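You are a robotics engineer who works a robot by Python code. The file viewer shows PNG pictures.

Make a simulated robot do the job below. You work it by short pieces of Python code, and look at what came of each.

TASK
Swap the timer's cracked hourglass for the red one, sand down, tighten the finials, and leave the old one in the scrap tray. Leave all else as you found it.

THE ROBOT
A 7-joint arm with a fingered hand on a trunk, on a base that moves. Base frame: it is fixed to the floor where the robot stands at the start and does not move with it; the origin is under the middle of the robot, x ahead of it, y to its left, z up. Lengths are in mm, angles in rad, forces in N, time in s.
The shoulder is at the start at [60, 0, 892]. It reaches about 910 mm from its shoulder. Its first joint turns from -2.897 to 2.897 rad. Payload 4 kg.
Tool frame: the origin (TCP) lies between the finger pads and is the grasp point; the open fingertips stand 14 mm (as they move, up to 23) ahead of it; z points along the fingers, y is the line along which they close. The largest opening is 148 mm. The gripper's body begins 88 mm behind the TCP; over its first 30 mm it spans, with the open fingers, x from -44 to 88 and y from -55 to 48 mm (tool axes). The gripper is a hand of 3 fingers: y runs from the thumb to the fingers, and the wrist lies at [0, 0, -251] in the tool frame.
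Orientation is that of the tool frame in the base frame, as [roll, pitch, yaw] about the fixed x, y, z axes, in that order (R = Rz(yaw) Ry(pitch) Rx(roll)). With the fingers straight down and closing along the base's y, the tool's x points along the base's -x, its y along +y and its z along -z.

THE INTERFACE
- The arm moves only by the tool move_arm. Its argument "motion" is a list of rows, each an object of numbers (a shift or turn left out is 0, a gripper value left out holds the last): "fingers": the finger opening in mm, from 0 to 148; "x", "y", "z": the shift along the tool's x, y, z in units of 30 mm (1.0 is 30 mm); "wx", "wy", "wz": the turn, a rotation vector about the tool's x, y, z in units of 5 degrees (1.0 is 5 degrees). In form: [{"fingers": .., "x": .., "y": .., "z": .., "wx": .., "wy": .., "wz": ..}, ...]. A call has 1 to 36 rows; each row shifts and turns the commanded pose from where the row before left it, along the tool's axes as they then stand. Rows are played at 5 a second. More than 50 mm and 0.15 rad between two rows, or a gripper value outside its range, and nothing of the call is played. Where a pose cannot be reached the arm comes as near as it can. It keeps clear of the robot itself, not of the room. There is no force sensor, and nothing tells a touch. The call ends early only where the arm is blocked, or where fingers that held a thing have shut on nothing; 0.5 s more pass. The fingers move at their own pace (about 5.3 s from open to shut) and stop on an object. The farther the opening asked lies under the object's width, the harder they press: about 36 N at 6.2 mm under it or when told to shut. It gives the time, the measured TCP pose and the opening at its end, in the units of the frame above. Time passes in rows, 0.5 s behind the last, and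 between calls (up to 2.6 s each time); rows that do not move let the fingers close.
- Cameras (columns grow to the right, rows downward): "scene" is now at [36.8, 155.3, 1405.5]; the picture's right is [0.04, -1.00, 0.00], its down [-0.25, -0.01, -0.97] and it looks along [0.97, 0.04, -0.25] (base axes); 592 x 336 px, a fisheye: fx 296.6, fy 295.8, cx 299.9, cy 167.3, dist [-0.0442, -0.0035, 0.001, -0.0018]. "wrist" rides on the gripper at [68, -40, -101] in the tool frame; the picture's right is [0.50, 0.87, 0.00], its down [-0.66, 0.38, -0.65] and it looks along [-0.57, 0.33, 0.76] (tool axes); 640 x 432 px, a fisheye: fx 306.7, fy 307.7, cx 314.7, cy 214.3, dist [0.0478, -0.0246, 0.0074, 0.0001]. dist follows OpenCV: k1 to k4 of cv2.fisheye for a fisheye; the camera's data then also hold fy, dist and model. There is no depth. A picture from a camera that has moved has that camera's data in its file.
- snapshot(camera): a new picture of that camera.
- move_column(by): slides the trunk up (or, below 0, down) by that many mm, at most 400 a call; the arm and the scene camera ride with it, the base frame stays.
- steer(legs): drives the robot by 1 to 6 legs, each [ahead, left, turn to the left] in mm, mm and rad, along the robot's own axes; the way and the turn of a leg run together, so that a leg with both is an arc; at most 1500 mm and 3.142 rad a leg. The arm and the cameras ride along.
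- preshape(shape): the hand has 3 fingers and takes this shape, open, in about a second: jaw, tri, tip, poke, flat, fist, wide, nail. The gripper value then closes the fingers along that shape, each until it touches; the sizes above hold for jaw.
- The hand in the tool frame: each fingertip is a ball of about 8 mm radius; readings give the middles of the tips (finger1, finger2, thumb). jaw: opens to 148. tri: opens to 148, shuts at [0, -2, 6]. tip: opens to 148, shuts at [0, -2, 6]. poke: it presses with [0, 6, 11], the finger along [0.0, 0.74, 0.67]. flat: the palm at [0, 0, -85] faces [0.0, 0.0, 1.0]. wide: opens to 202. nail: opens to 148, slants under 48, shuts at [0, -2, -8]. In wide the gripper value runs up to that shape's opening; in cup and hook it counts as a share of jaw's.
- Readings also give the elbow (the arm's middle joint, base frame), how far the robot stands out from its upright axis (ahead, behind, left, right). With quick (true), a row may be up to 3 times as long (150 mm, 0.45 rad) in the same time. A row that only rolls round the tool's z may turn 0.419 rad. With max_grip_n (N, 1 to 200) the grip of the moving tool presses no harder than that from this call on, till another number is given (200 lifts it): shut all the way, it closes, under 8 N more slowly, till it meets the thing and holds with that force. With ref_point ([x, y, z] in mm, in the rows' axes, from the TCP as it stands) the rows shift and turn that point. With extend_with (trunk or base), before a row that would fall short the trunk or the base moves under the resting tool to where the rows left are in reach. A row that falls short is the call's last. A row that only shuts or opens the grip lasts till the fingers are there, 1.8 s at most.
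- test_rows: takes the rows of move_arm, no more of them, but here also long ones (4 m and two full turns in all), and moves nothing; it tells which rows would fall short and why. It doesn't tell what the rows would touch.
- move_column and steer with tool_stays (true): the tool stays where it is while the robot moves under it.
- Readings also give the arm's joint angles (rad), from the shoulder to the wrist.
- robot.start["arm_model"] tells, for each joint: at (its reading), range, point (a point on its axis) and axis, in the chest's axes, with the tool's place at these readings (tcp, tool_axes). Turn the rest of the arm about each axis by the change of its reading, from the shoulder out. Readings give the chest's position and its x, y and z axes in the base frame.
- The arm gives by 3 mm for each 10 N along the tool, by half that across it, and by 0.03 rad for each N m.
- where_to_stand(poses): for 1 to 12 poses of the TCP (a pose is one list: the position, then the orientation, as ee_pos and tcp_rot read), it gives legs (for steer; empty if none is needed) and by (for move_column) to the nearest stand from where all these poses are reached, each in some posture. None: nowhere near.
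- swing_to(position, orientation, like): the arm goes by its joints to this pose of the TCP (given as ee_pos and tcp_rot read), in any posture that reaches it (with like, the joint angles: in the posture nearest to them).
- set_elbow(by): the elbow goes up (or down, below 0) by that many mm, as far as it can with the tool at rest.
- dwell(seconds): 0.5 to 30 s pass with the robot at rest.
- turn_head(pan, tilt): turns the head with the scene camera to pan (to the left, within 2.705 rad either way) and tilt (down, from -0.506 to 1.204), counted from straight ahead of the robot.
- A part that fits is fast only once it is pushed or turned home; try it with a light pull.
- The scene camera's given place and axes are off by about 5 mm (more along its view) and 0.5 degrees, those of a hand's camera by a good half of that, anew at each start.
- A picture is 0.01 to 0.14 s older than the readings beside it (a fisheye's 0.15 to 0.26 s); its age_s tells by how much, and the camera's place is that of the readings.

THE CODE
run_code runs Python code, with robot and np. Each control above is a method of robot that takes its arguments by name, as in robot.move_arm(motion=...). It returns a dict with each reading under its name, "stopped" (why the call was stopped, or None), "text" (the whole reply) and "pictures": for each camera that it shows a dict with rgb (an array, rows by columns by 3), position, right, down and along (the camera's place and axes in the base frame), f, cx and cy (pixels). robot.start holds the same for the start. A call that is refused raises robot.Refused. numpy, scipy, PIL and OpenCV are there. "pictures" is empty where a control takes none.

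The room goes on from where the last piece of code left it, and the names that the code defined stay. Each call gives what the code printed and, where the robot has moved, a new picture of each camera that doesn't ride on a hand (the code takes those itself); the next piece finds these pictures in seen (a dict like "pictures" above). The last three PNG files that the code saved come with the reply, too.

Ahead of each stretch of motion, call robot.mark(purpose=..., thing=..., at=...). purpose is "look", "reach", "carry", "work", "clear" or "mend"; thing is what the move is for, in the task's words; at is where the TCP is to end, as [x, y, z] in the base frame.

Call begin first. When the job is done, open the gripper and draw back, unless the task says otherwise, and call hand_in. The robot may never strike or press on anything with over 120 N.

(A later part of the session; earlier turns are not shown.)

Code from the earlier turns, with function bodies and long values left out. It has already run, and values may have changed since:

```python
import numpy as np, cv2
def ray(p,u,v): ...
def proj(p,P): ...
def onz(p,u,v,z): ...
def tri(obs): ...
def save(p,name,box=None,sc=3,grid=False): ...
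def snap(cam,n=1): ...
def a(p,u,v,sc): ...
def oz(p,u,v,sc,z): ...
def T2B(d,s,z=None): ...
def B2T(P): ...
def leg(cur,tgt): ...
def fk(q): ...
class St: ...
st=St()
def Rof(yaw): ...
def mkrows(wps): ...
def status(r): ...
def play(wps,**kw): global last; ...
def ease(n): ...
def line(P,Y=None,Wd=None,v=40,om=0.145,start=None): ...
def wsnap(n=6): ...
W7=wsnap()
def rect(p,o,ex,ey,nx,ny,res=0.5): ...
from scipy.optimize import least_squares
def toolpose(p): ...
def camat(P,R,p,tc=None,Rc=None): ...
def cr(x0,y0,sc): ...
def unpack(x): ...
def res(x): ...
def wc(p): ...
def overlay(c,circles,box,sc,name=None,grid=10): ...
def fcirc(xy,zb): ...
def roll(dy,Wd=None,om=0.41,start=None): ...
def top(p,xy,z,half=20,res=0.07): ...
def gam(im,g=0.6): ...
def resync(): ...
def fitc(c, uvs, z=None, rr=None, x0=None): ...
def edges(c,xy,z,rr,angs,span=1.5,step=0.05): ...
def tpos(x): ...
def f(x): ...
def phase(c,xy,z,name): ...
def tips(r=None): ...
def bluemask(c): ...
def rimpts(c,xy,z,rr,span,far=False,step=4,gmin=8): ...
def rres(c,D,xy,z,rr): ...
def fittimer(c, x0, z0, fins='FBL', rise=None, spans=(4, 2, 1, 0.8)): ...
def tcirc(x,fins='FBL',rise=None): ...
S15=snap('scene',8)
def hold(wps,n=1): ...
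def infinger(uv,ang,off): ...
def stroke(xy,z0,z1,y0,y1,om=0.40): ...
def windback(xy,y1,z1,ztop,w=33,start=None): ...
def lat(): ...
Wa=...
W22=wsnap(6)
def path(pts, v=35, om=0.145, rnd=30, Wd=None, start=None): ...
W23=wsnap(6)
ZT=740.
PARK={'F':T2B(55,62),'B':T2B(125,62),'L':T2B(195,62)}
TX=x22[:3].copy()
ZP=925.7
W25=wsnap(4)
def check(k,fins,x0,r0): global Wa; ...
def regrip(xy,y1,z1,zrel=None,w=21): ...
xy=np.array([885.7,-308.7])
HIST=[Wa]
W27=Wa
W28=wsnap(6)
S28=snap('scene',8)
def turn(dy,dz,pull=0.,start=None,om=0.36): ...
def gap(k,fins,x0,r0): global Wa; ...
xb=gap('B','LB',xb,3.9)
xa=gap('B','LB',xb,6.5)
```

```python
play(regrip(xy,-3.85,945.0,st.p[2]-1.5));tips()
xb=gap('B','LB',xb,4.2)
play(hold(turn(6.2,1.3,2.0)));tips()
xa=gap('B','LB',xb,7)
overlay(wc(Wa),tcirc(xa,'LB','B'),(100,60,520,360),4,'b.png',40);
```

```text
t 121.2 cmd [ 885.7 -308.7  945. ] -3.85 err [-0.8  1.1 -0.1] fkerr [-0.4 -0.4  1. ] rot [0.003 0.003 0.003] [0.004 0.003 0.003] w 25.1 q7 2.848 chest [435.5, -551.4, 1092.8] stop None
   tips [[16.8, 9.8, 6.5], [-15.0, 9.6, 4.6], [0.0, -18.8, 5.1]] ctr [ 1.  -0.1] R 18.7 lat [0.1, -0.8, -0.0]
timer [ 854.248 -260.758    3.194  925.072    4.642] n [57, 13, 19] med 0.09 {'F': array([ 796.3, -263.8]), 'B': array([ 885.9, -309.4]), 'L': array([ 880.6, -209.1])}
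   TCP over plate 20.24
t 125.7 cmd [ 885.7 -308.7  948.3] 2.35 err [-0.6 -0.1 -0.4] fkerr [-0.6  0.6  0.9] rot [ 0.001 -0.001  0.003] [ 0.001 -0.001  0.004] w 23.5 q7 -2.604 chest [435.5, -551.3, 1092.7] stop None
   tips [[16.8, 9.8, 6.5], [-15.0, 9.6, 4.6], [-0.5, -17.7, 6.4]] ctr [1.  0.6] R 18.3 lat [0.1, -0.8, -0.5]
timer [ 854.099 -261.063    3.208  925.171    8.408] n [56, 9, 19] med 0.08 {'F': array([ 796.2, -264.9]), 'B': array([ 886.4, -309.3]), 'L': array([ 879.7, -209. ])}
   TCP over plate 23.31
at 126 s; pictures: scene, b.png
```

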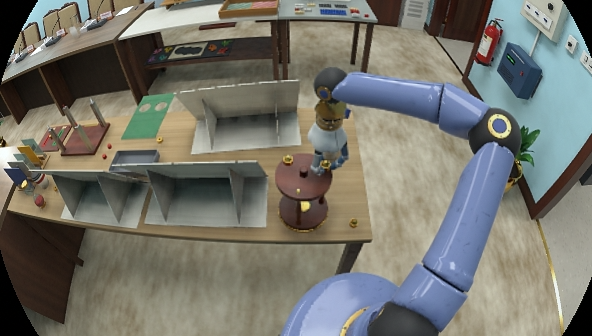

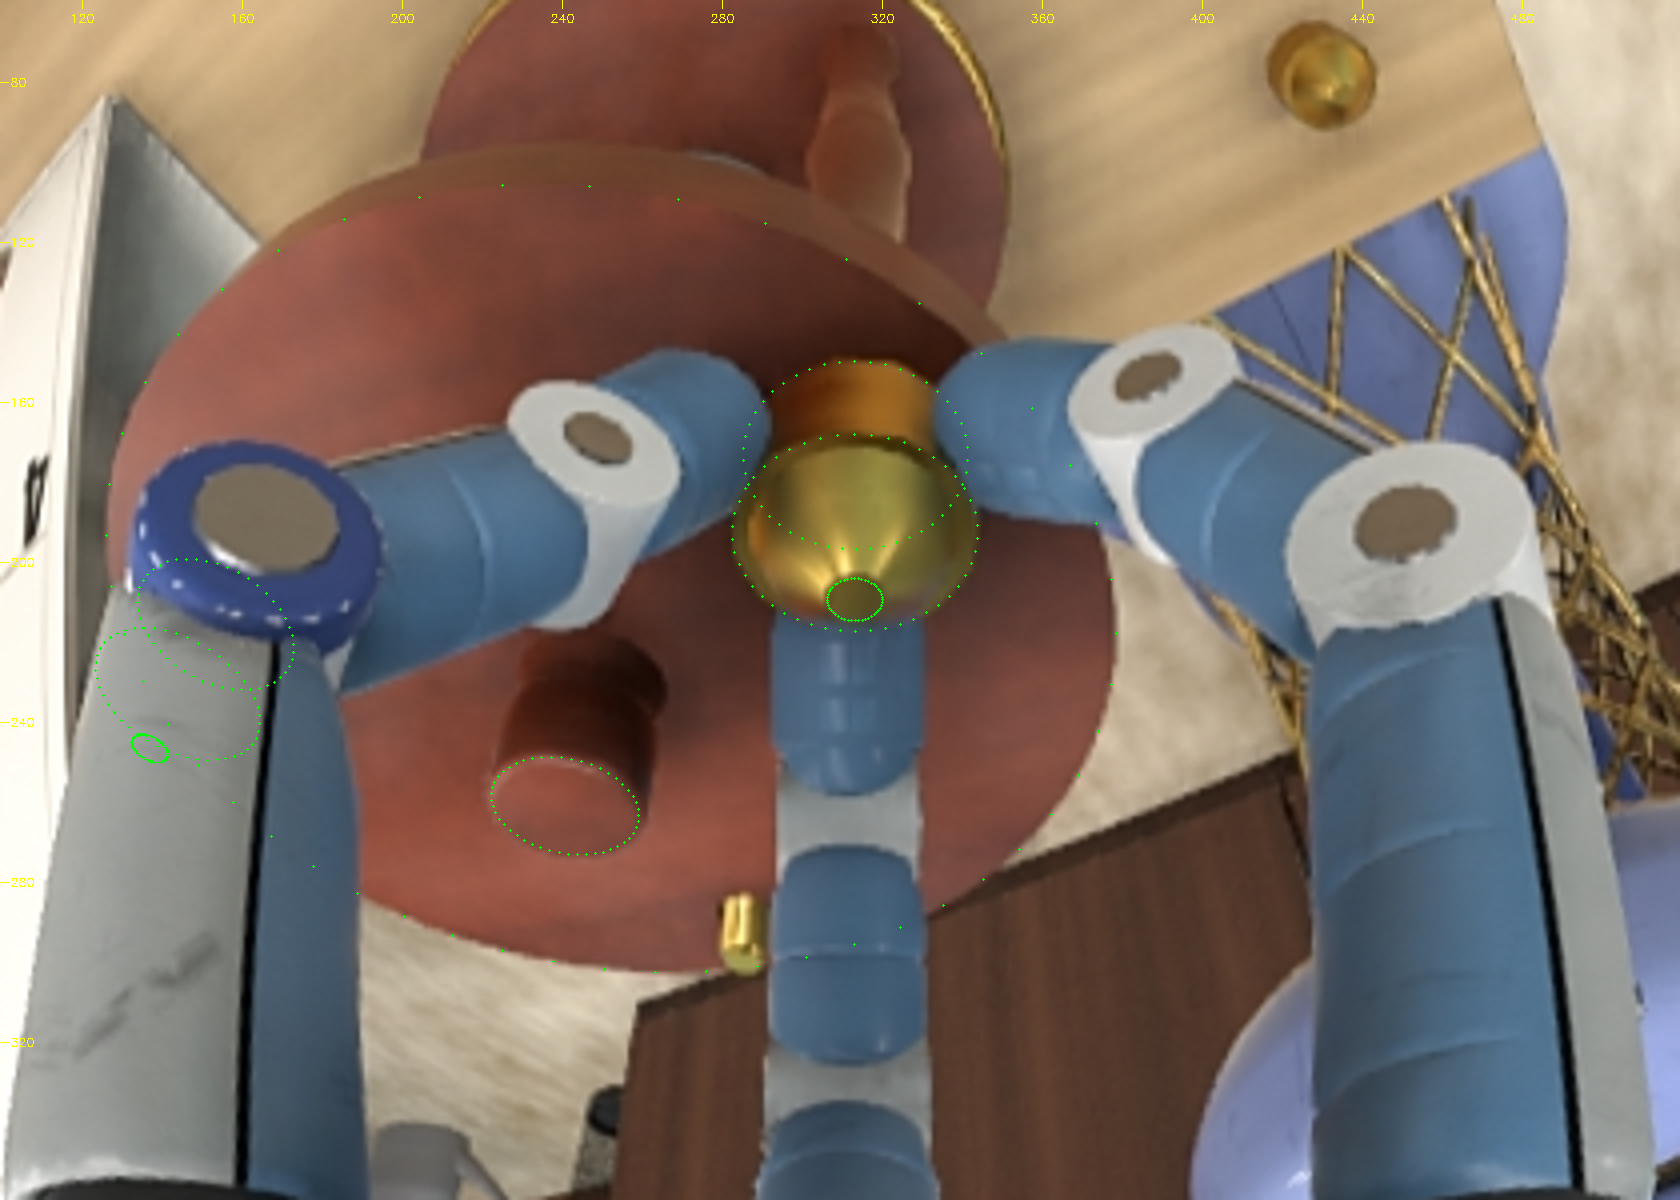

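```python
robot.mark(purpose='carry',thing='right rear finial',at=[*PARK['B'].tolist(),753.5])
up=[(st.p+[0,0,dz],st.yaw,None) for dz in (3,8,15)]
wp=up+path([(np.r_[xy,985],2.3),(T2B(125,62,975),1.9),(T2B(125,62,770),1.35)],start=up[-1][:2])
P=np.r_[PARK['B'],753.5]
play(wp+[(np.r_[PARK['B'],z],1.35,None) for z in (760,755.5,753.5,753.5)]);tips()
assert last['width']>20
play([(P,st.yaw,36)])
W29=wsnap(4); overlay(wc(W29),fcirc(PARK['B'],ZT)+fcirc(PARK['F'],ZT),(120,60,520,360),3,'a.png',40)
FX=tpos(TX)
robot.mark(purpose='reach',thing='left rear finial',at=[*FX['L'].tolist(),941])
wp=path([(T2B(125,62,800),1.35),(T2B(125,62,900),0.6),(T2B(128,75,990),-0.8),(np.r_[FX['L'],995],-3.2),(np.r_[FX['L'],965],-3.65)],v=35,om=0.38,Wd=36)
play(hold(wp),quick=True)
W30=wsnap(4); x30=fittimer(wc(W30),TX,ZP,'L')
overlay(wc(W30),tcirc(x30,'L')+fcirc(PARK['F'],ZT)+fcirc(PARK['B'],ZT),(0,0,640,432),2.5,'b.png',40);print(last['text'])
```

```text
t 129.2 cmd [ 920.2 -401.9  753.5] 1.35 err [-0.4  1.5  0.9] fkerr [-0.5  0.8  1.9] rot [0.008 0.002 0.004] [0.006 0.002 0.002] w 24.2 q7 -1.702 chest [435.4, -551.4, 1093.2] stop None
   tips [[17.0, 8.8, 6.1], [-15.3, 7.7, 3.5], [-0.2, -17.9, 4.3]] ctr [1.1 0.1] R 18.1 lat [-0.9, 1.0, -0.2]
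t 130.7 cmd [ 920.2 -401.9  753.5] 1.35 err [-0.5  1.5  1.1] fkerr [-0.7  0.5  1.9] rot [0.006 0.004 0.004] [0.005 0.003 0.002] w 36.2 q7 -1.702 chest [435.3, -551.4, 1093.2] stop None
t 134.8 cmd [ 879.5 -208.3  965. ] -3.65 err [-1.4  2.5  1.4] fkerr [0.1 0.9 2.3] rot [ 0.    -0.001  0.001] [-0.001  0.001 -0.002] w 37.6 q7 2.922 chest [435.3, -551.3, 1092.8] stop None
timer [ 853.685 -261.547    3.189  925.385    0.   ] n [56, 23] med 0.08 {'F': array([ 795.8, -264.3]), 'B': array([ 885. , -310.3]), 'L': array([ 880.3, -210. ])}
clock: 134.8
ee_pos: [878.1, -205.8, 966.4]
tcp_rot: [-3.141, -0.001, -0.507]
width: 37.6
shape: jaw
fingertips: [[23.7, 12.2, 5.9], [-21.6, 13.0, 5.4], [-0.3, -26.2, 4.7]]
joint angles: [-0.164, 0.586, 0.304, 1.557, -0.194, 1.03, 2.922]
elbow: [679.4, -422.8, 1351.1]
joints allow a turn about the tool's z of: [0.873, -6.283]
trunk travel left (down, up): [-527.0, 63.0]
robot x, y, heading: [436.0, -553.5, 0.321]
stands out: [635.0, 348.0, 329.0, 317.0]
chest position: [435.3, -551.3, 1092.8]
chest axes: [[0.9492, 0.3147, 0.0], [-0.3147, 0.9492, -0.0001], [0.0, 0.0001, 1.0]]
head pan, tilt: [-0.002, 0.902]
at 135 s; pictures: scene, a.png, b.png
```

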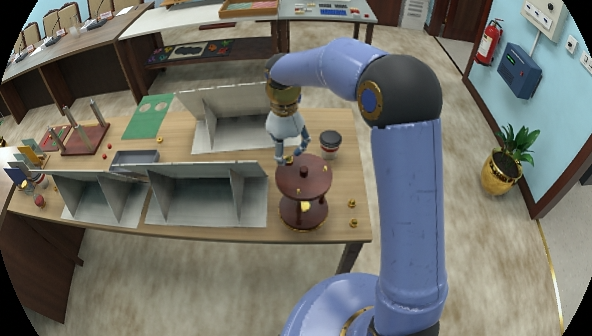

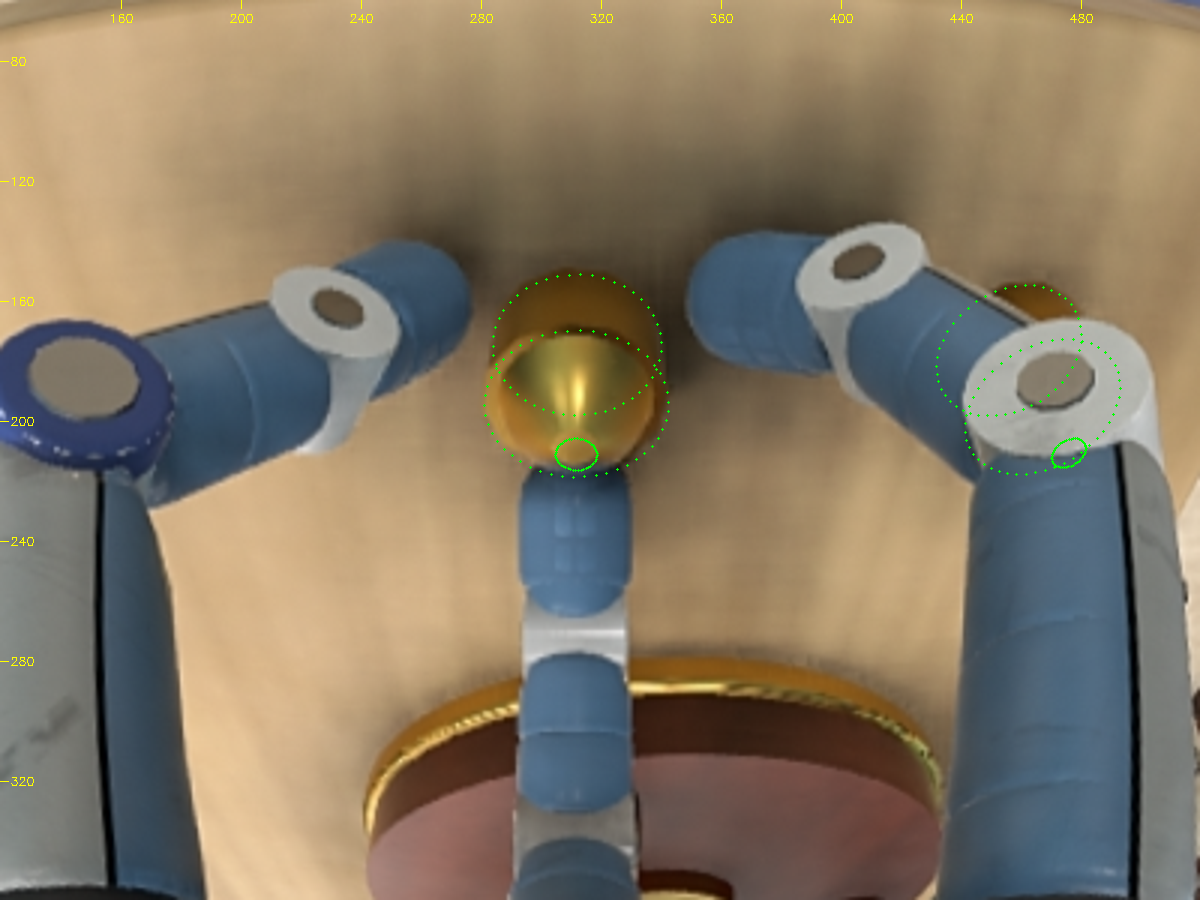

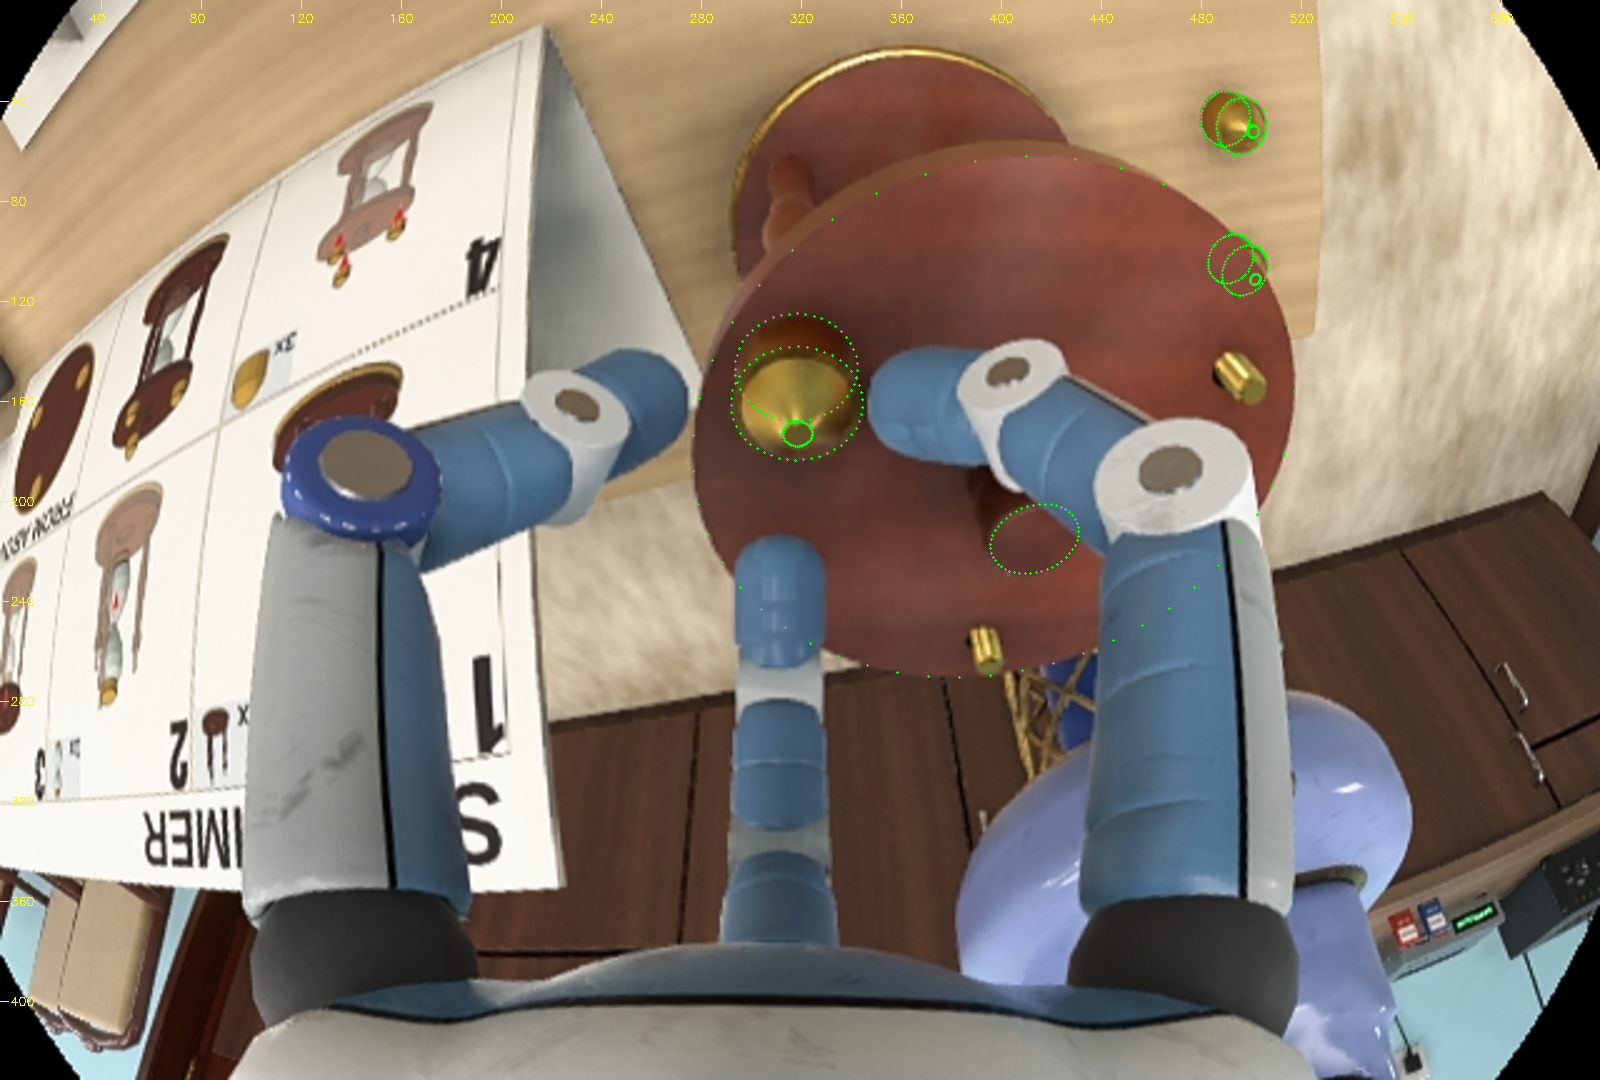

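```python
xy=np.array([880.7,-210.7]);P=np.r_[xy,940.3]
play(line(P,-3.95,Wd=33,v=10)+[(P,-3.95,20)],max_grip_n=11);tips()
robot.mark(purpose='work',thing='left rear finial',at=P.tolist())
xb=gap('L','L',x30,0)
play(line(P,st.yaw+0.5,om=0.2));tips()
play(turn(2.8-st.yaw,1.3),max_grip_n=7);tips()
xa=gap('L','L',xb,1.3)
assert abs(lat()).max()<4
play(regrip(xy,-3.95,941.8,st.p[2]));tips()
xb=gap('L','L',xb,1.3)
overlay(wc(Wa),tcirc(xb,'L','L'),(150,60,570,360),4,'b.png',40);
```

```text
t 137.6 cmd [ 880.7 -210.7  940.3] -3.95 err [0.3 1.1 0.2] fkerr [-0.   0.6  1.6] rot [0.    0.004 0.002] [0.001 0.005 0.003] w 23.8 q7 3.004 chest [435.7, -551.1, 1093.3] stop None
   tips [[14.6, 7.9, 4.5], [-15.8, 9.0, 5.6], [0.8, -17.9, 4.3]] ctr [-0.9 -0.4] R 17.6 lat [-0.5, 0.1, 0.8]
timer [ 853.949 -260.47     3.133  925.434    2.159] n [53, 22] med 0.12 {'F': array([ 796., -260.]), 'B': array([ 882.5, -311. ]), 'L': array([ 883.4, -210.5])}
   TCP over plate 15.45
t 138.6 cmd [ 880.7 -210.7  940.3] -3.45 err [0.2 1.3 0.2] fkerr [0.5 0.7 2.1] rot [-0.    -0.003  0.004] [ 0.001 -0.004  0.005] w 24.0 q7 2.538 chest [435.7, -551.1, 1092.8] stop None
   tips [[14.6, 7.9, 4.5], [-14.6, 8.4, 4.4], [0.8, -17.9, 4.3]] ctr [-0.2 -0.8] R 17.1 lat [-0.5, 0.0, 0.8]
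t 143.0 cmd [ 880.7 -210.7  941.6] 2.8 err [-0.7  0.4  2.2] fkerr [-0.3  0.4  2.4] rot [ 0.003 -0.003  0.004] [ 0.004 -0.003  0.004] w 24.2 q7 -3.012 chest [435.6, -551.2, 1091.4] stop None
   tips [[16.3, 8.6, 3.8], [-15.7, 8.5, 5.0], [0.7, -19.5, 5.8]] ctr [ 0.3 -0.9] R 18.6 lat [-0.7, 0.5, 0.7]
timer [ 853.754 -260.716    3.143  925.548    1.238] n [53, 19] med 0.08 {'F': array([ 795.8, -260.8]), 'B': array([ 882.8, -310.9]), 'L': array([ 882.7, -210.4])}
   TCP over plate 17.57
t 149.3 cmd [ 880.7 -210.7  941.8] -3.95 err [-0.9  0.3  2.5] fkerr [ 0.2 -0.8  2.8] rot [0.001 0.002 0.003] [0.003 0.002 0.001] w 25.6 q7 2.964 chest [435.4, -551.4, 1091.9] stop None
   tips [[14.9, 9.3, 5.0], [-17.0, 10.1, 4.9], [-0.5, -18.6, 4.6]] ctr [-1.3  0. ] R 18.7 lat [0.6, -0.2, -0.5]
timer [ 854.321 -260.537    3.083  925.447    5.571] n [59, 20] med 0.14 {'F': array([ 796.4, -257.1]), 'B': array([ 880.3, -312.4]), 'L': array([ 886.2, -212.1])}
   TCP over plate 18.12
at 149 s; pictures: scene, b.png
```

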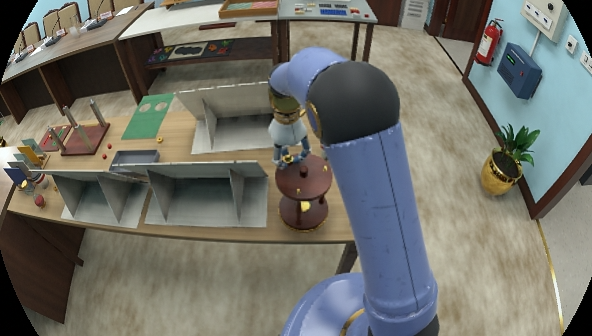

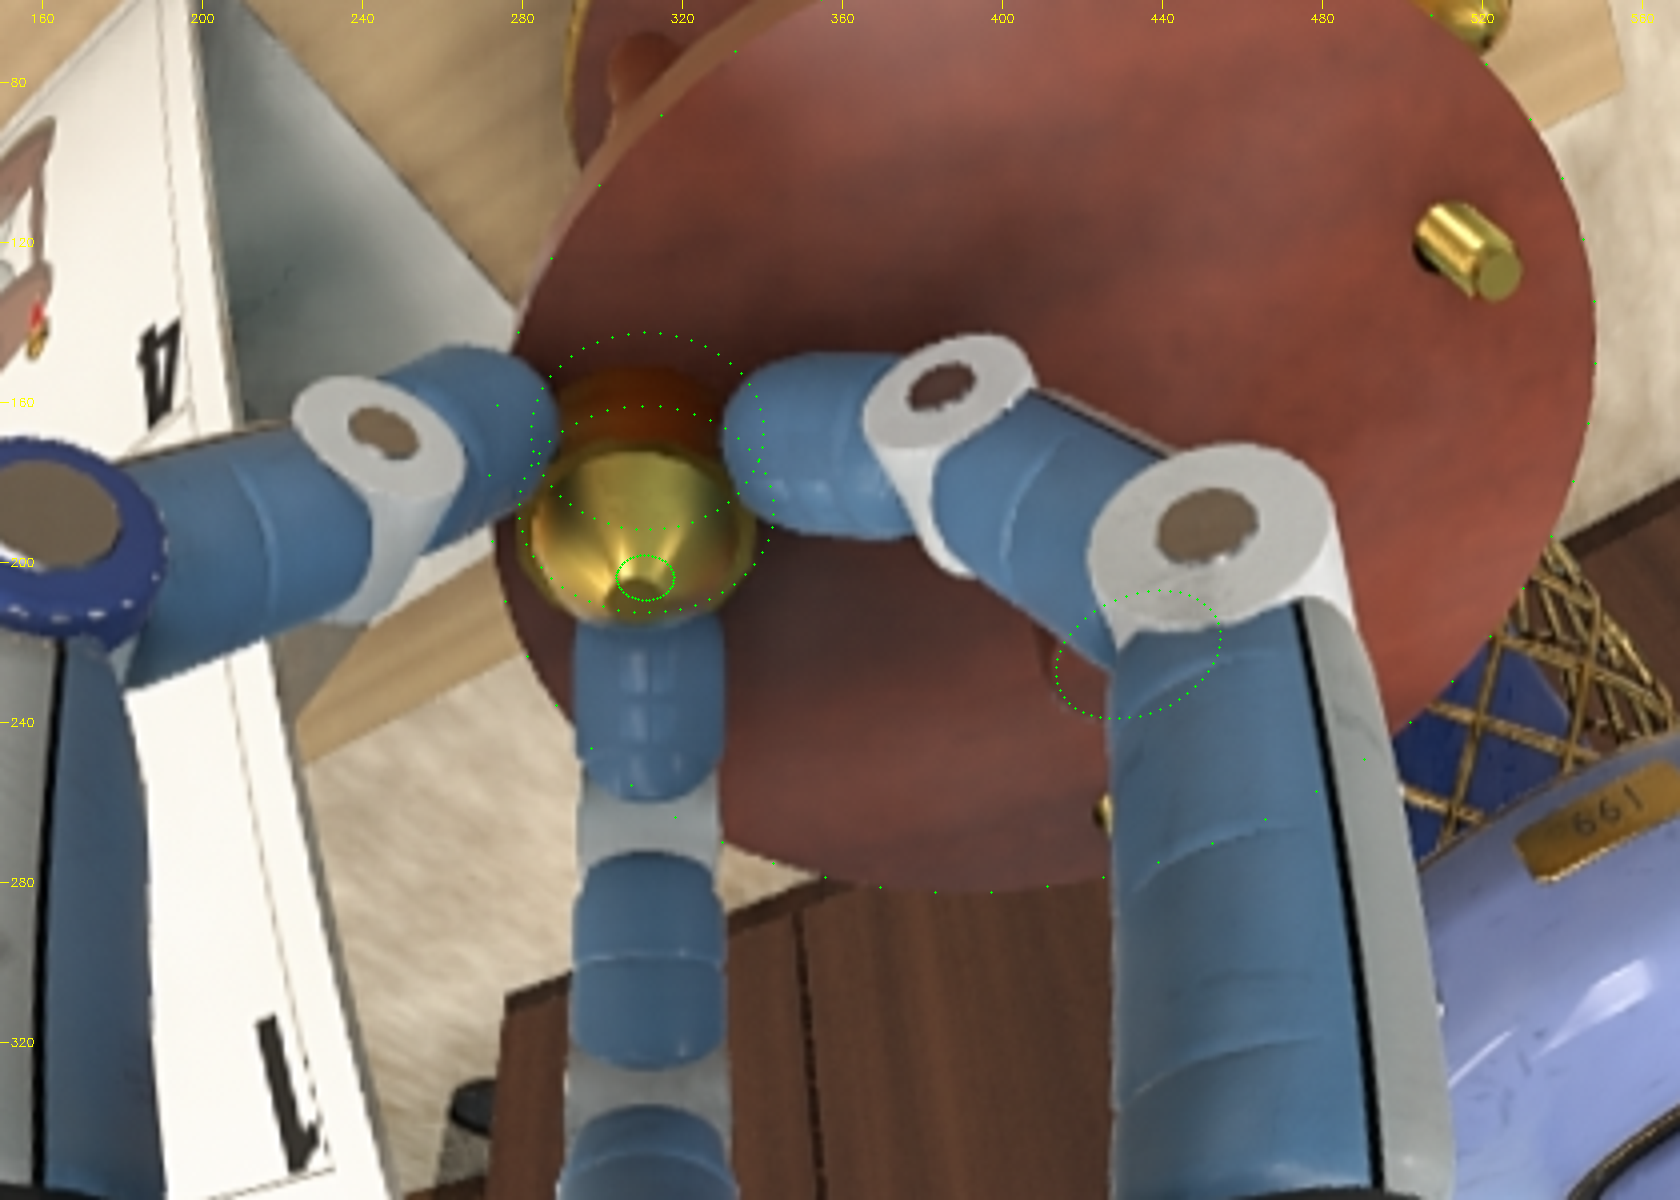

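```python
st.p=st.p+[0,0,1.8]
tcam=camat(np.zeros(3),np.eye(3),W7)
def heldfin(p,zb=15.):
    # finial rim in the tool frame (bottom zb below the TCP): sideways offset and offset along the view
    c=dict(tcam);c['rgb']=p['rgb'];best=None
    for g in [(0,0),(1.5,0),(-1.5,0),(0,1.5),(0,-1.5)]:
        q=np.array(g,float)
        for sp in (1.5,1,0.7):
            D=rimpts(c,q,zb-14.8,12.8,sp,step=4,gmin=6)
            s_=least_squares(lambda q:rres(c,D,q,zb-14.8,12.8),q,loss='cauchy',f_scale=sp/4);q=s_.x
        sc=(abs(s_.fun)<0.3).sum()
        if best is None or sc>best[0]: best=(sc,q)
    q=best[1];print('   finial in tool',q.round(1),'side',round(q@[.5,.866],1),'toward cam',round(q@[.866,-.5],1),'world',(Rof(st.yaw)@np.r_[q,0])[:2].round(1),best[0]);return q
def gap(k=None,*aa):
    global Wa
    Wa=wsnap(4);HIST.append(Wa); x_=fittimer(wc(Wa),TX,ZP,'')
    print('   TCP over plate',(toolpose(Wa)[0][2]-x_[3]).round(2)); heldfin(Wa); return x_
heldfin(W22);heldfin(W23);heldfin(Wa)
xy=np.array([880.6,-209.4])
wp=turn(2.75-st.yaw,0.5,start=(np.r_[xy,st.p[2]],st.yaw))
play(wp);tips();gap()
for it in (2,3):
    assert abs(lat()).max()<5 and last['width']>20
    play(regrip(xy,-3.85,940.6+1.3*it,st.p[2]));tips();gap()
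    play(hold(turn(6.6,1.3,2.0)) if it==3 else turn(6.6,1.3));tips();xa=gap()
save(Wa,'b.png',(150,60,570,360),4,40)
```

```text
finial in tool [0.2 0.2] side 0.2 toward cam 0.0 world [-0.  -0.2] 42
   finial in tool [-0.5  0.6] side 0.3 toward cam -0.8 world [-0.8 -0. ] 49
   finial in tool [ 0.  -1.7] side -1.5 toward cam 0.9 world [1.3 1.1] 28
t 154.0 cmd [ 880.6 -209.4  944.1] 2.75 err [-1.  -0.4  0.7] fkerr [-0.  -1.6  0.6] rot [-0.     0.003  0.006] [-0.001  0.003  0.005] w 24.2 q7 -2.985 chest [436.2, -551.8, 1092.2] stop None
   tips [[15.0, 9.1, 4.2], [-15.5, 9.2, 5.0], [-0.5, -18.6, 4.6]] ctr [-0.3 -0.5] R 18.1 lat [0.4, -0.2, -0.5]
timer [ 854.176 -260.526    3.175  925.109    0.   ] n [57] med 0.07 {'F': array([ 796.2, -262.5]), 'B': array([ 884.8, -309.8]), 'L': array([ 881.5, -209.4])}
   TCP over plate 19.43
   finial in tool [0.7 1.3] side 1.4 toward cam -0.1 world [ 0.1 -1.4] 22
t 160.2 cmd [ 880.6 -209.4  943.2] -3.85 err [-1.1 -0.4 -0.3] fkerr [ 0.6 -0.1 -0.8] rot [0.007 0.004 0.005] [0.005 0.003 0.006] w 24.4 q7 2.871 chest [436.2, -551.6, 1092.0] stop None
   tips [[18.0, 10.6, 5.2], [-15.5, 9.2, 5.0], [0.5, -18.8, 5.9]] ctr [1.6 0.4] R 19.3 lat [0.2, -0.2, 0.5]
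timer [ 854.539 -260.952    3.142  926.181    0.   ] n [52] med 0.08 {'F': array([ 796.5, -261. ]), 'B': array([ 883.5, -311.2]), 'L': array([ 883.5, -210.7])}
   TCP over plate 16.66
   finial in tool [-0.4  0.2] side -0.0 toward cam -0.5 world [-0.4  0.1] 48
t 164.8 cmd [ 880.6 -209.4  944.5] 2.75 err [-0.8  0.5  0.6] fkerr [ 0.4  0.1 -0.5] rot [0.    0.002 0.004] [0.001 0.003 0.003] w 24.3 q7 -2.979 chest [436.1, -551.5, 1091.9] stop None
   tips [[15.9, 8.8, 5.4], [-14.5, 8.6, 4.3], [0.6, -17.8, 4.8]] ctr [ 0.8 -0.2] R 17.6 lat [-0.3, -0.2, 0.6]
timer [ 856.683 -261.474    3.195  925.571    0.   ] n [56] med 0.08 {'F': array([ 798.8, -264.6]), 'B': array([ 888.3, -310.1]), 'L': array([ 883. , -209.8])}
   TCP over plate 18.97
   finial in tool [ 0.3 -0.1] side 0.1 toward cam 0.3 world [ 0.3 -0.1] 45
t 170.9 cmd [ 880.6 -209.4  944.5] -3.85 err [-0.5  0.3  0.4] fkerr [-0.5 -0.1  1.6] rot [-0.001  0.002  0.004] [0.002 0.002 0.006] w 23.3 q7 2.885 chest [435.0, -552.1, 1092.3] stop None
   tips [[17.9, 9.0, 5.2], [-16.1, 10.5, 6.3], [0.4, -19.8, 5.9]] ctr [ 0.5 -0.1] R 19.7 lat [-1.2, -1.0, 0.4]
timer [ 854.177 -260.252   29.11   925.692    0.   ] n [56] med 0.08 {'F': array([ 815.3, -303.3]), 'B': array([ 910.9, -272.4]), 'L': array([ 836.4, -205.1])}
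   TCP over plate 19.47
   finial in tool [ 0.2 -0.5] side -0.4 toward cam 0.4 world [0.5 0.3] 51
t 175.7 cmd [ 880.6 -209.4  947.8] 2.75 err [-1.1  1.4  1.1] fkerr [ 0.1  0.7 -0.4] rot [-0.    -0.002  0.004] [-0.002  0.001  0.003] w 21.7 q7 -2.976 chest [436.1, -550.3, 1091.5] stop None
   tips [[15.4, 8.9, 5.6], [-15.4, 8.8, 4.7], [-0.2, -18.6, 5.7]] ctr [ 0.  -0.6] R 18.0 lat [0.0, 0.1, -0.2]
timer [ 854.395 -259.559    3.17   925.808    0.   ] n [56] med 0.05 {'F': array([ 796.4, -261.2]), 'B': array([ 884.8, -308.9]), 'L': array([ 882. , -208.5])}
   TCP over plate 22.23
   finial in tool [-0.6 -0.2] side -0.4 toward cam -0.4 world [-0.5  0.4] 43
at 176 s; pictures: scene, b.png
```

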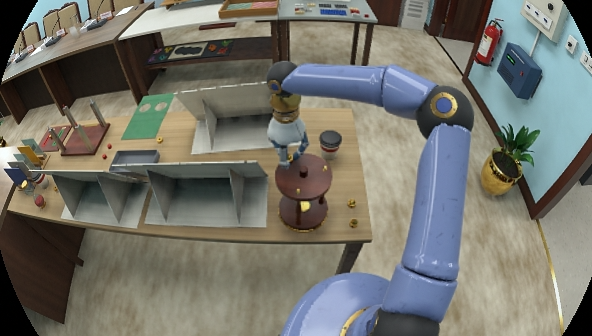

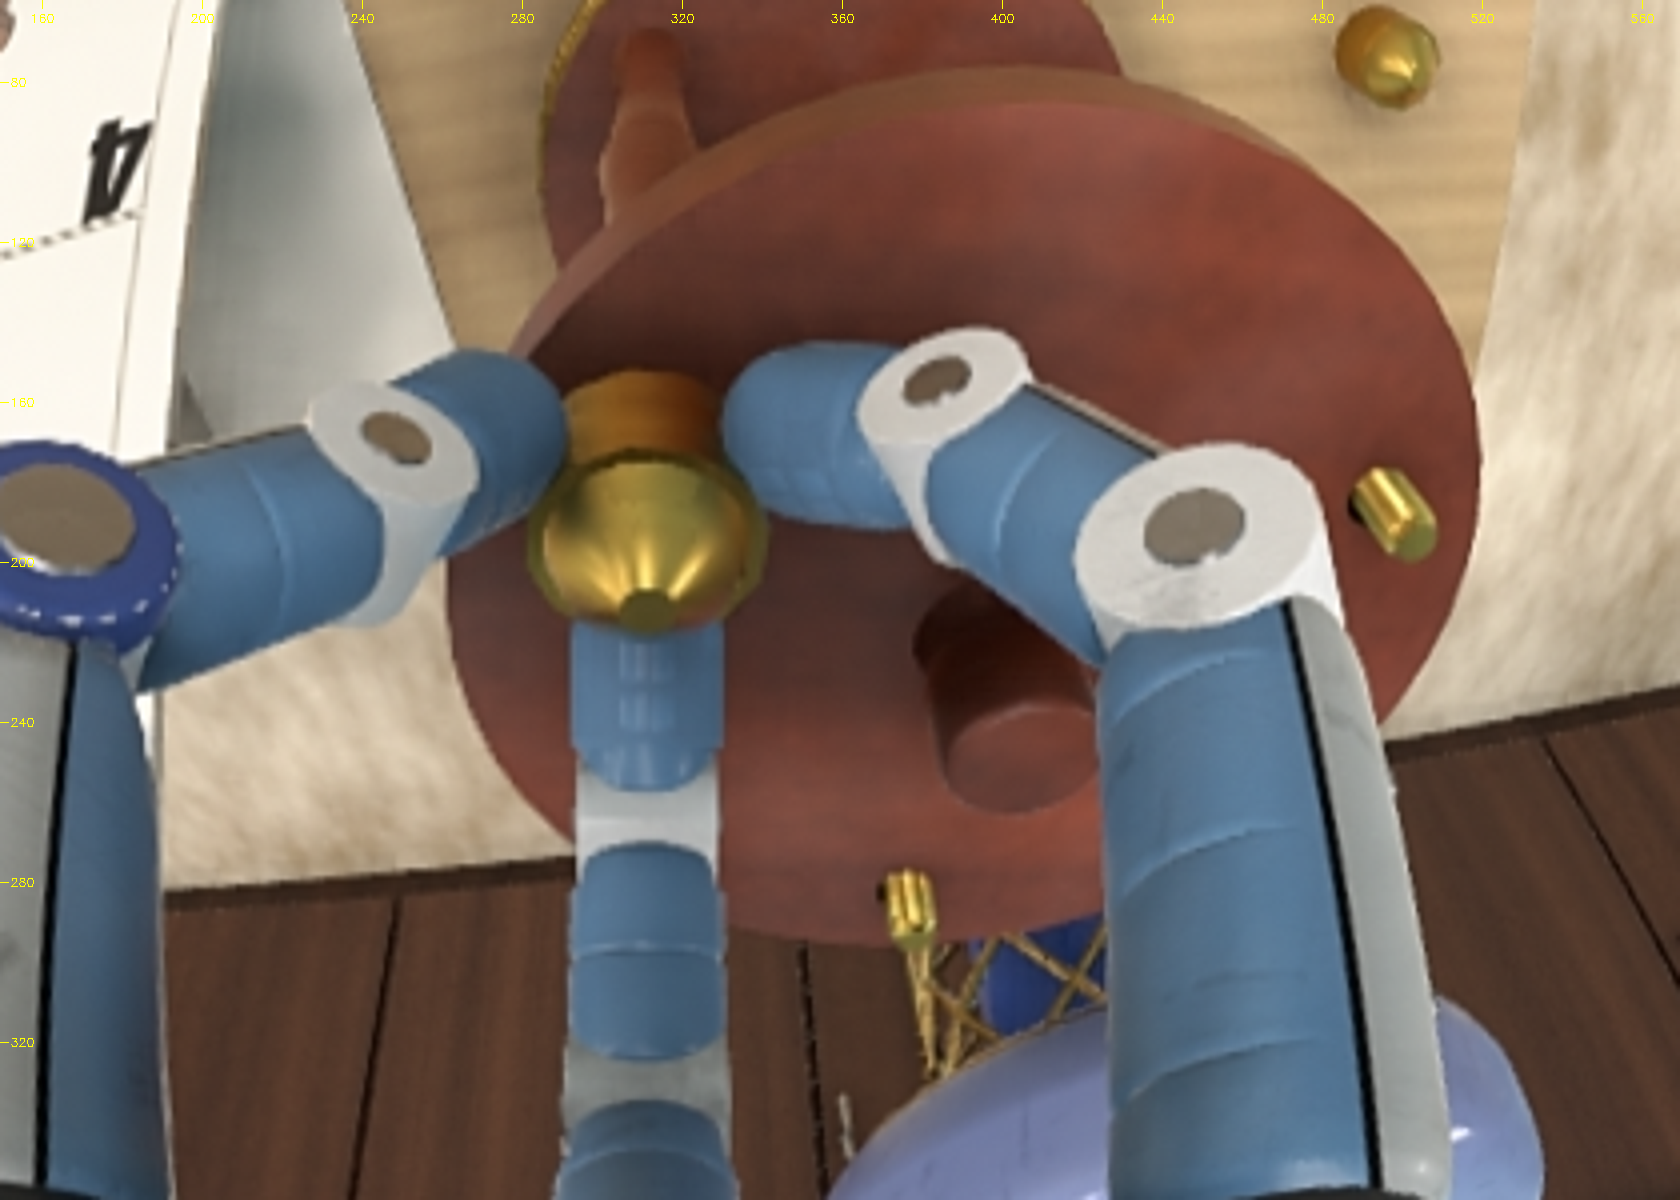

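```python
robot.mark(purpose='carry',thing='left rear finial',at=[*PARK['L'].tolist(),753.8])
up=[(st.p+[0,0,dz],st.yaw,None) for dz in (3,8,15)]
wp=up+path([(np.r_[xy,995],2.6),(T2B(195,62,985),1.8),(T2B(195,62,770),1.35)],start=up[-1][:2])
P=np.r_[PARK['L'],753.8]
play(wp+[(np.r_[PARK['L'],z],1.35,None) for z in (760,755.8,753.8,753.8)]);tips()
assert last['width']>19
play([(P,st.yaw,36)])
W31=wsnap(4); overlay(wc(W31),fcirc(PARK['B'],ZT)+fcirc(PARK['L'],ZT),(0,0,640,432),2.5,'a.png',40)
KX=np.array([854.3,-260.0])
robot.mark(purpose='reach',thing="timer's top plate",at=[*KX.tolist(),942])
wp=path([(T2B(195,62,800),1.35),(T2B(190,62,900),0.95),(T2B(180,75,995),0.45),(np.r_[KX,995],-0.35),(np.r_[KX,968],-0.48)],v=35,Wd=34)
play(hold(wp))
W32=wsnap(6); x32=fittimer(wc(W32),TX,ZP,'')
save(W32,'b.png',(160,0,470,270),5,10)
```

```text
t 180.1 cmd [ 986.8 -380.5  753.8] 1.35 err [0.8 1.1 1.3] fkerr [-0.7  1.5  2.4] rot [-0.001 -0.004  0.004] [ 0.001 -0.002  0.002] w 23.4 q7 -1.969 chest [434.0, -550.9, 1093.3] stop None
   tips [[15.4, 8.9, 5.6], [-15.4, 9.5, 4.0], [0.5, -18.4, 5.2]] ctr [-0.2 -0.3] R 18.1 lat [0.0, -0.5, 0.5]
t 181.4 cmd [ 986.8 -380.5  753.8] 1.35 err [0.8 1.  1.6] fkerr [-1.1  1.1  2.5] rot [-0.001 -0.004  0.004] [-0.001 -0.001  0.002] w 36.7 q7 -1.969 chest [433.9, -550.9, 1093.3] stop None
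t 185.2 cmd [ 854.3 -260.   968. ] -0.48 err [-0.6  1.   1.8] fkerr [-2.1  1.5  3. ] rot [0.003 0.002 0.006] [0.004 0.003 0.005] w 33.2 q7 -0.122 chest [434.0, -550.9, 1093.0] stop None
timer [ 854.308 -261.16     3.17   925.484    0.   ] n [79] med 0.07 {'F': array([ 796.3, -262.8]), 'B': array([ 884.7, -310.5]), 'L': array([ 881.9, -210.1])}
at 185 s; pictures: scene, a.png, b.png
```

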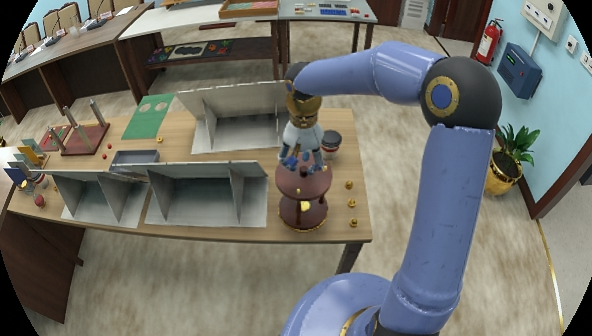

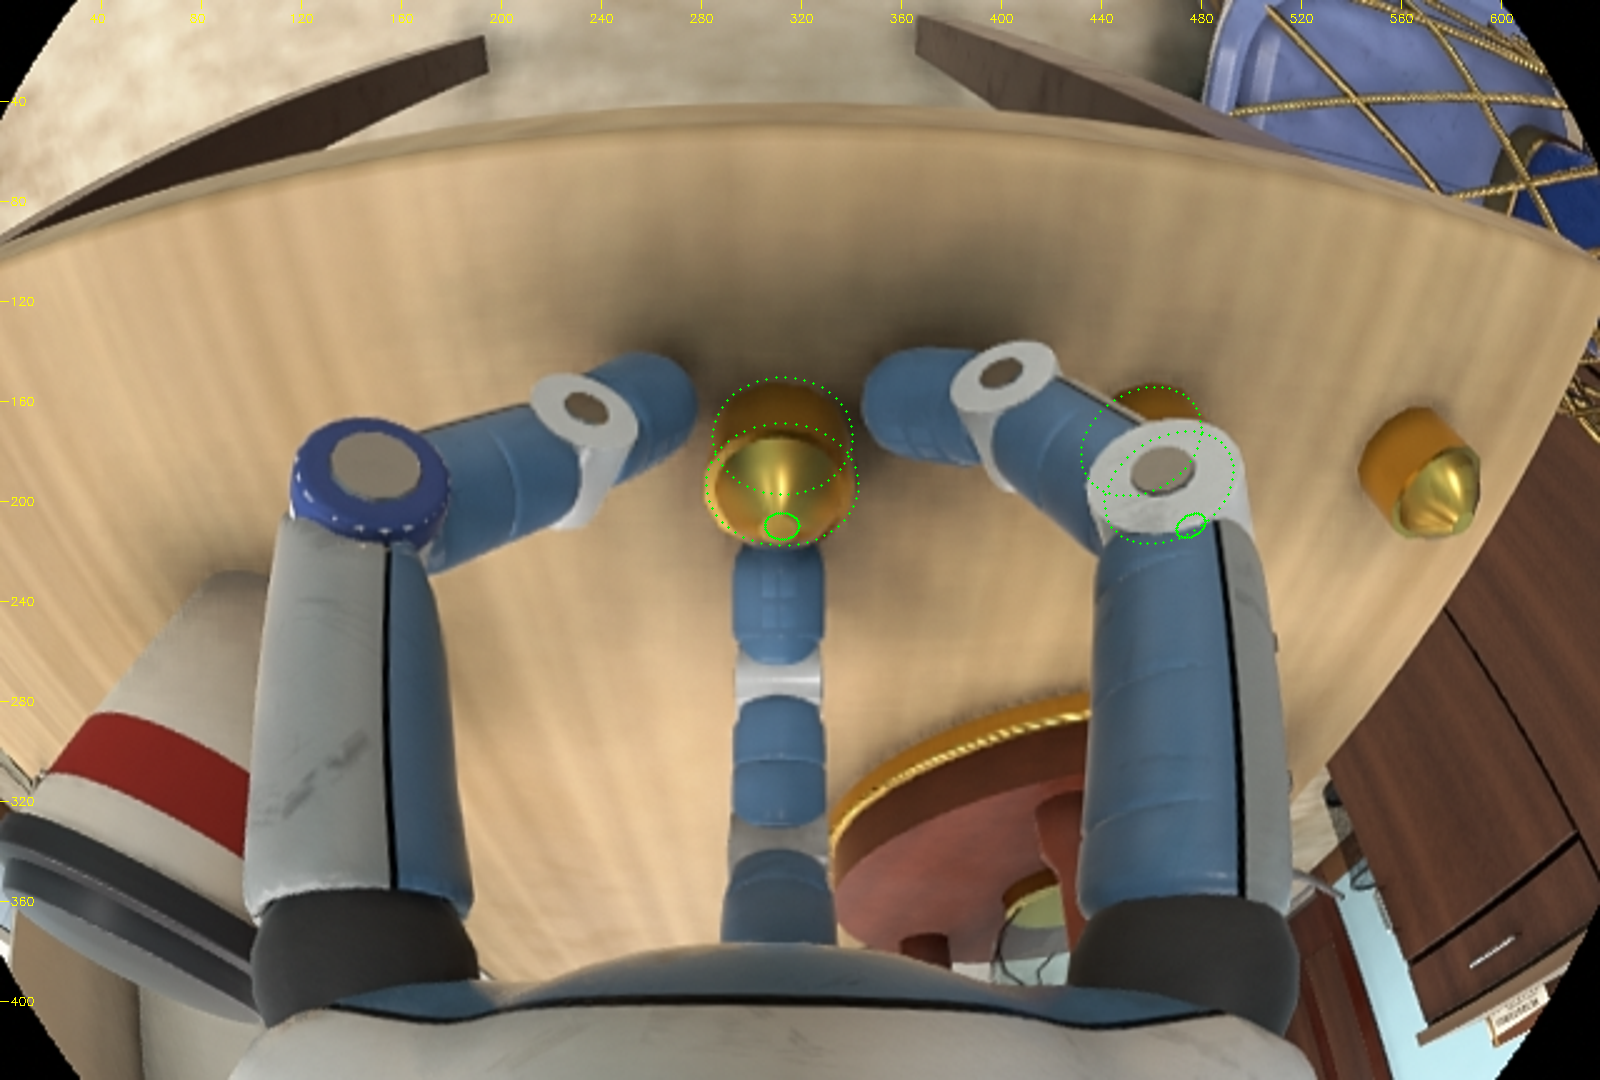

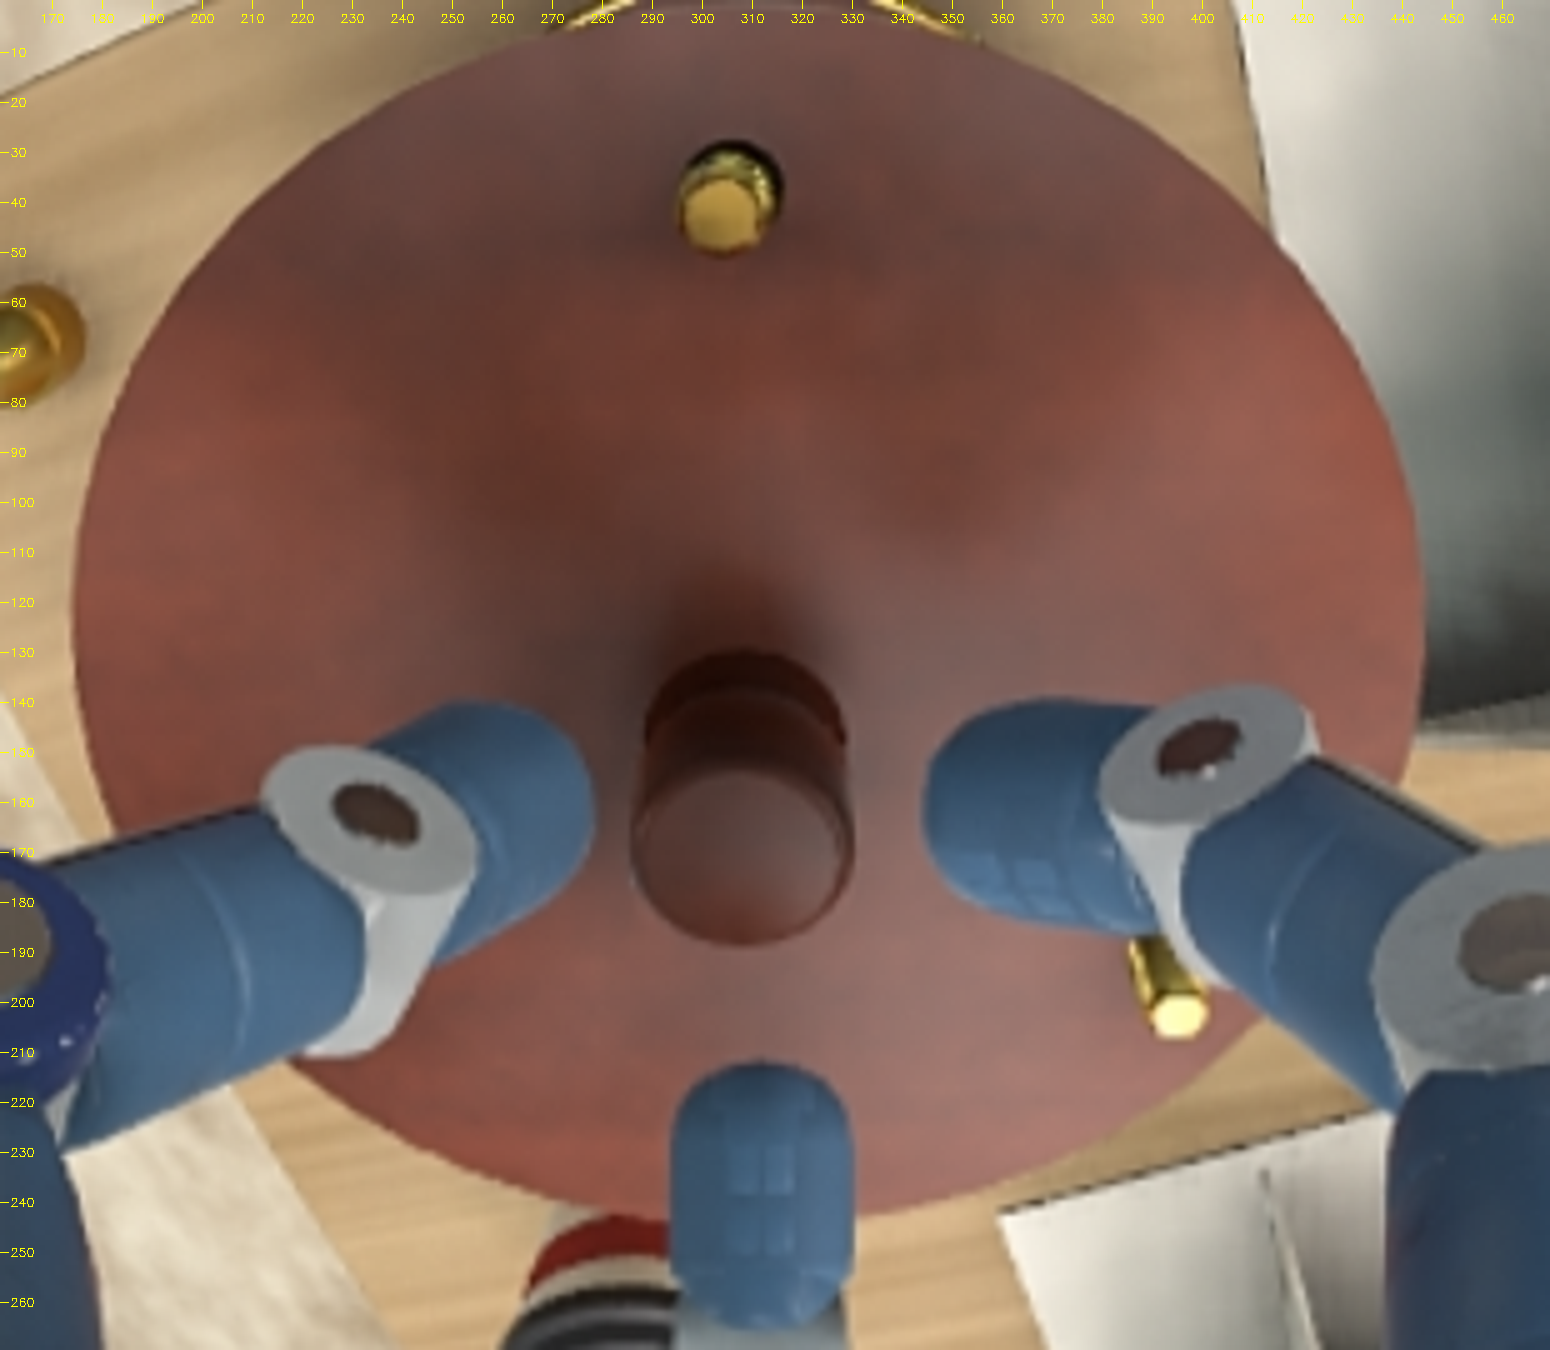

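```python
st.p=st.p+[-0.6,1.1,1.8]; st.yaw+=0.004
KX=np.array([854.1,-260.8]);P=np.r_[KX,942.3]
PARK['P']=T2B(285,243)
print(robot.test_rows(motion=mkrows([(np.r_[KX,1000],st.yaw,None),(np.r_[PARK['P'],1000],st.yaw,None),(np.r_[PARK['P'],880],st.yaw,None),(np.r_[PARK['P'],765],st.yaw,None)]))['text'])
play(line(P,v=10)+[(P,st.yaw,17)],max_grip_n=10);tips()
W33=wsnap(6); x33=fittimer(wc(W33),TX,ZP,'')
robot.mark(purpose='carry',thing="timer's top plate",at=[*PARK['P'].tolist(),769])
play(hold([(P+[0,0,dz],st.yaw,None) for dz in (2,5,9,14,20,27,35,42,45)]));tips()
W34=wsnap(6); x34=fittimer(wc(W34),TX,ZP+45,'')
save(W33,'a.png',(120,0,520,300),4,20);save(W34,'b.png',(120,0,520,300),4,20)
```

```text
every row is in reach
fingertips at the last pose, as now bent (base frame): [[1003.0, -161.0, 758.0], [1042.0, -181.0, 758.0], [1006.0, -204.0, 758.0]]
t 187.3 cmd [ 854.1 -260.8  942.3] -0.476 err [-0.9 -1.1 -0.5] fkerr [-1.3 -0.1  0.7] rot [0.    0.001 0.002] [ 0.002 -0.     0.002] w 21.0 q7 -0.098 chest [434.0, -550.8, 1092.9] stop None
   tips [[15.5, 8.4, 4.8], [-14.9, 8.6, 5.1], [-0.2, -15.0, 4.9]] ctr [0.3 1.7] R 16.7 lat [-0.5, 0.0, -0.2]
timer [ 853.843 -260.641   67.999  926.813    0.   ] n [81] med 0.07 {'F': array([ 879.3, -312.7]), 'B': array([ 886.2, -212.5]), 'L': array([ 796. , -256.7])}
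t 189.6 cmd [ 854.1 -260.8  987.3] -0.476 err [ 0.  -0.8 -2. ] fkerr [-0.7 -1.5  0.5] rot [0.002 0.    0.002] [0.001 0.001 0.002] w 20.6 q7 -0.15 chest [434.0, -550.7, 1093.0] stop None
   tips [[15.1, 9.4, 5.0], [-14.9, 8.6, 5.1], [-0.2, -15.0, 4.9]] ctr [0.3 1.7] R 16.7 lat [0.6, 0.0, -0.2]
timer [ 854.273 -260.798    3.195  971.355    0.   ] n [80] med 0.06 {'F': array([ 796.4, -263.9]), 'B': array([ 885.9, -309.4]), 'L': array([ 880.6, -209.1])}
at 190 s; pictures: scene, a.png, b.png
```

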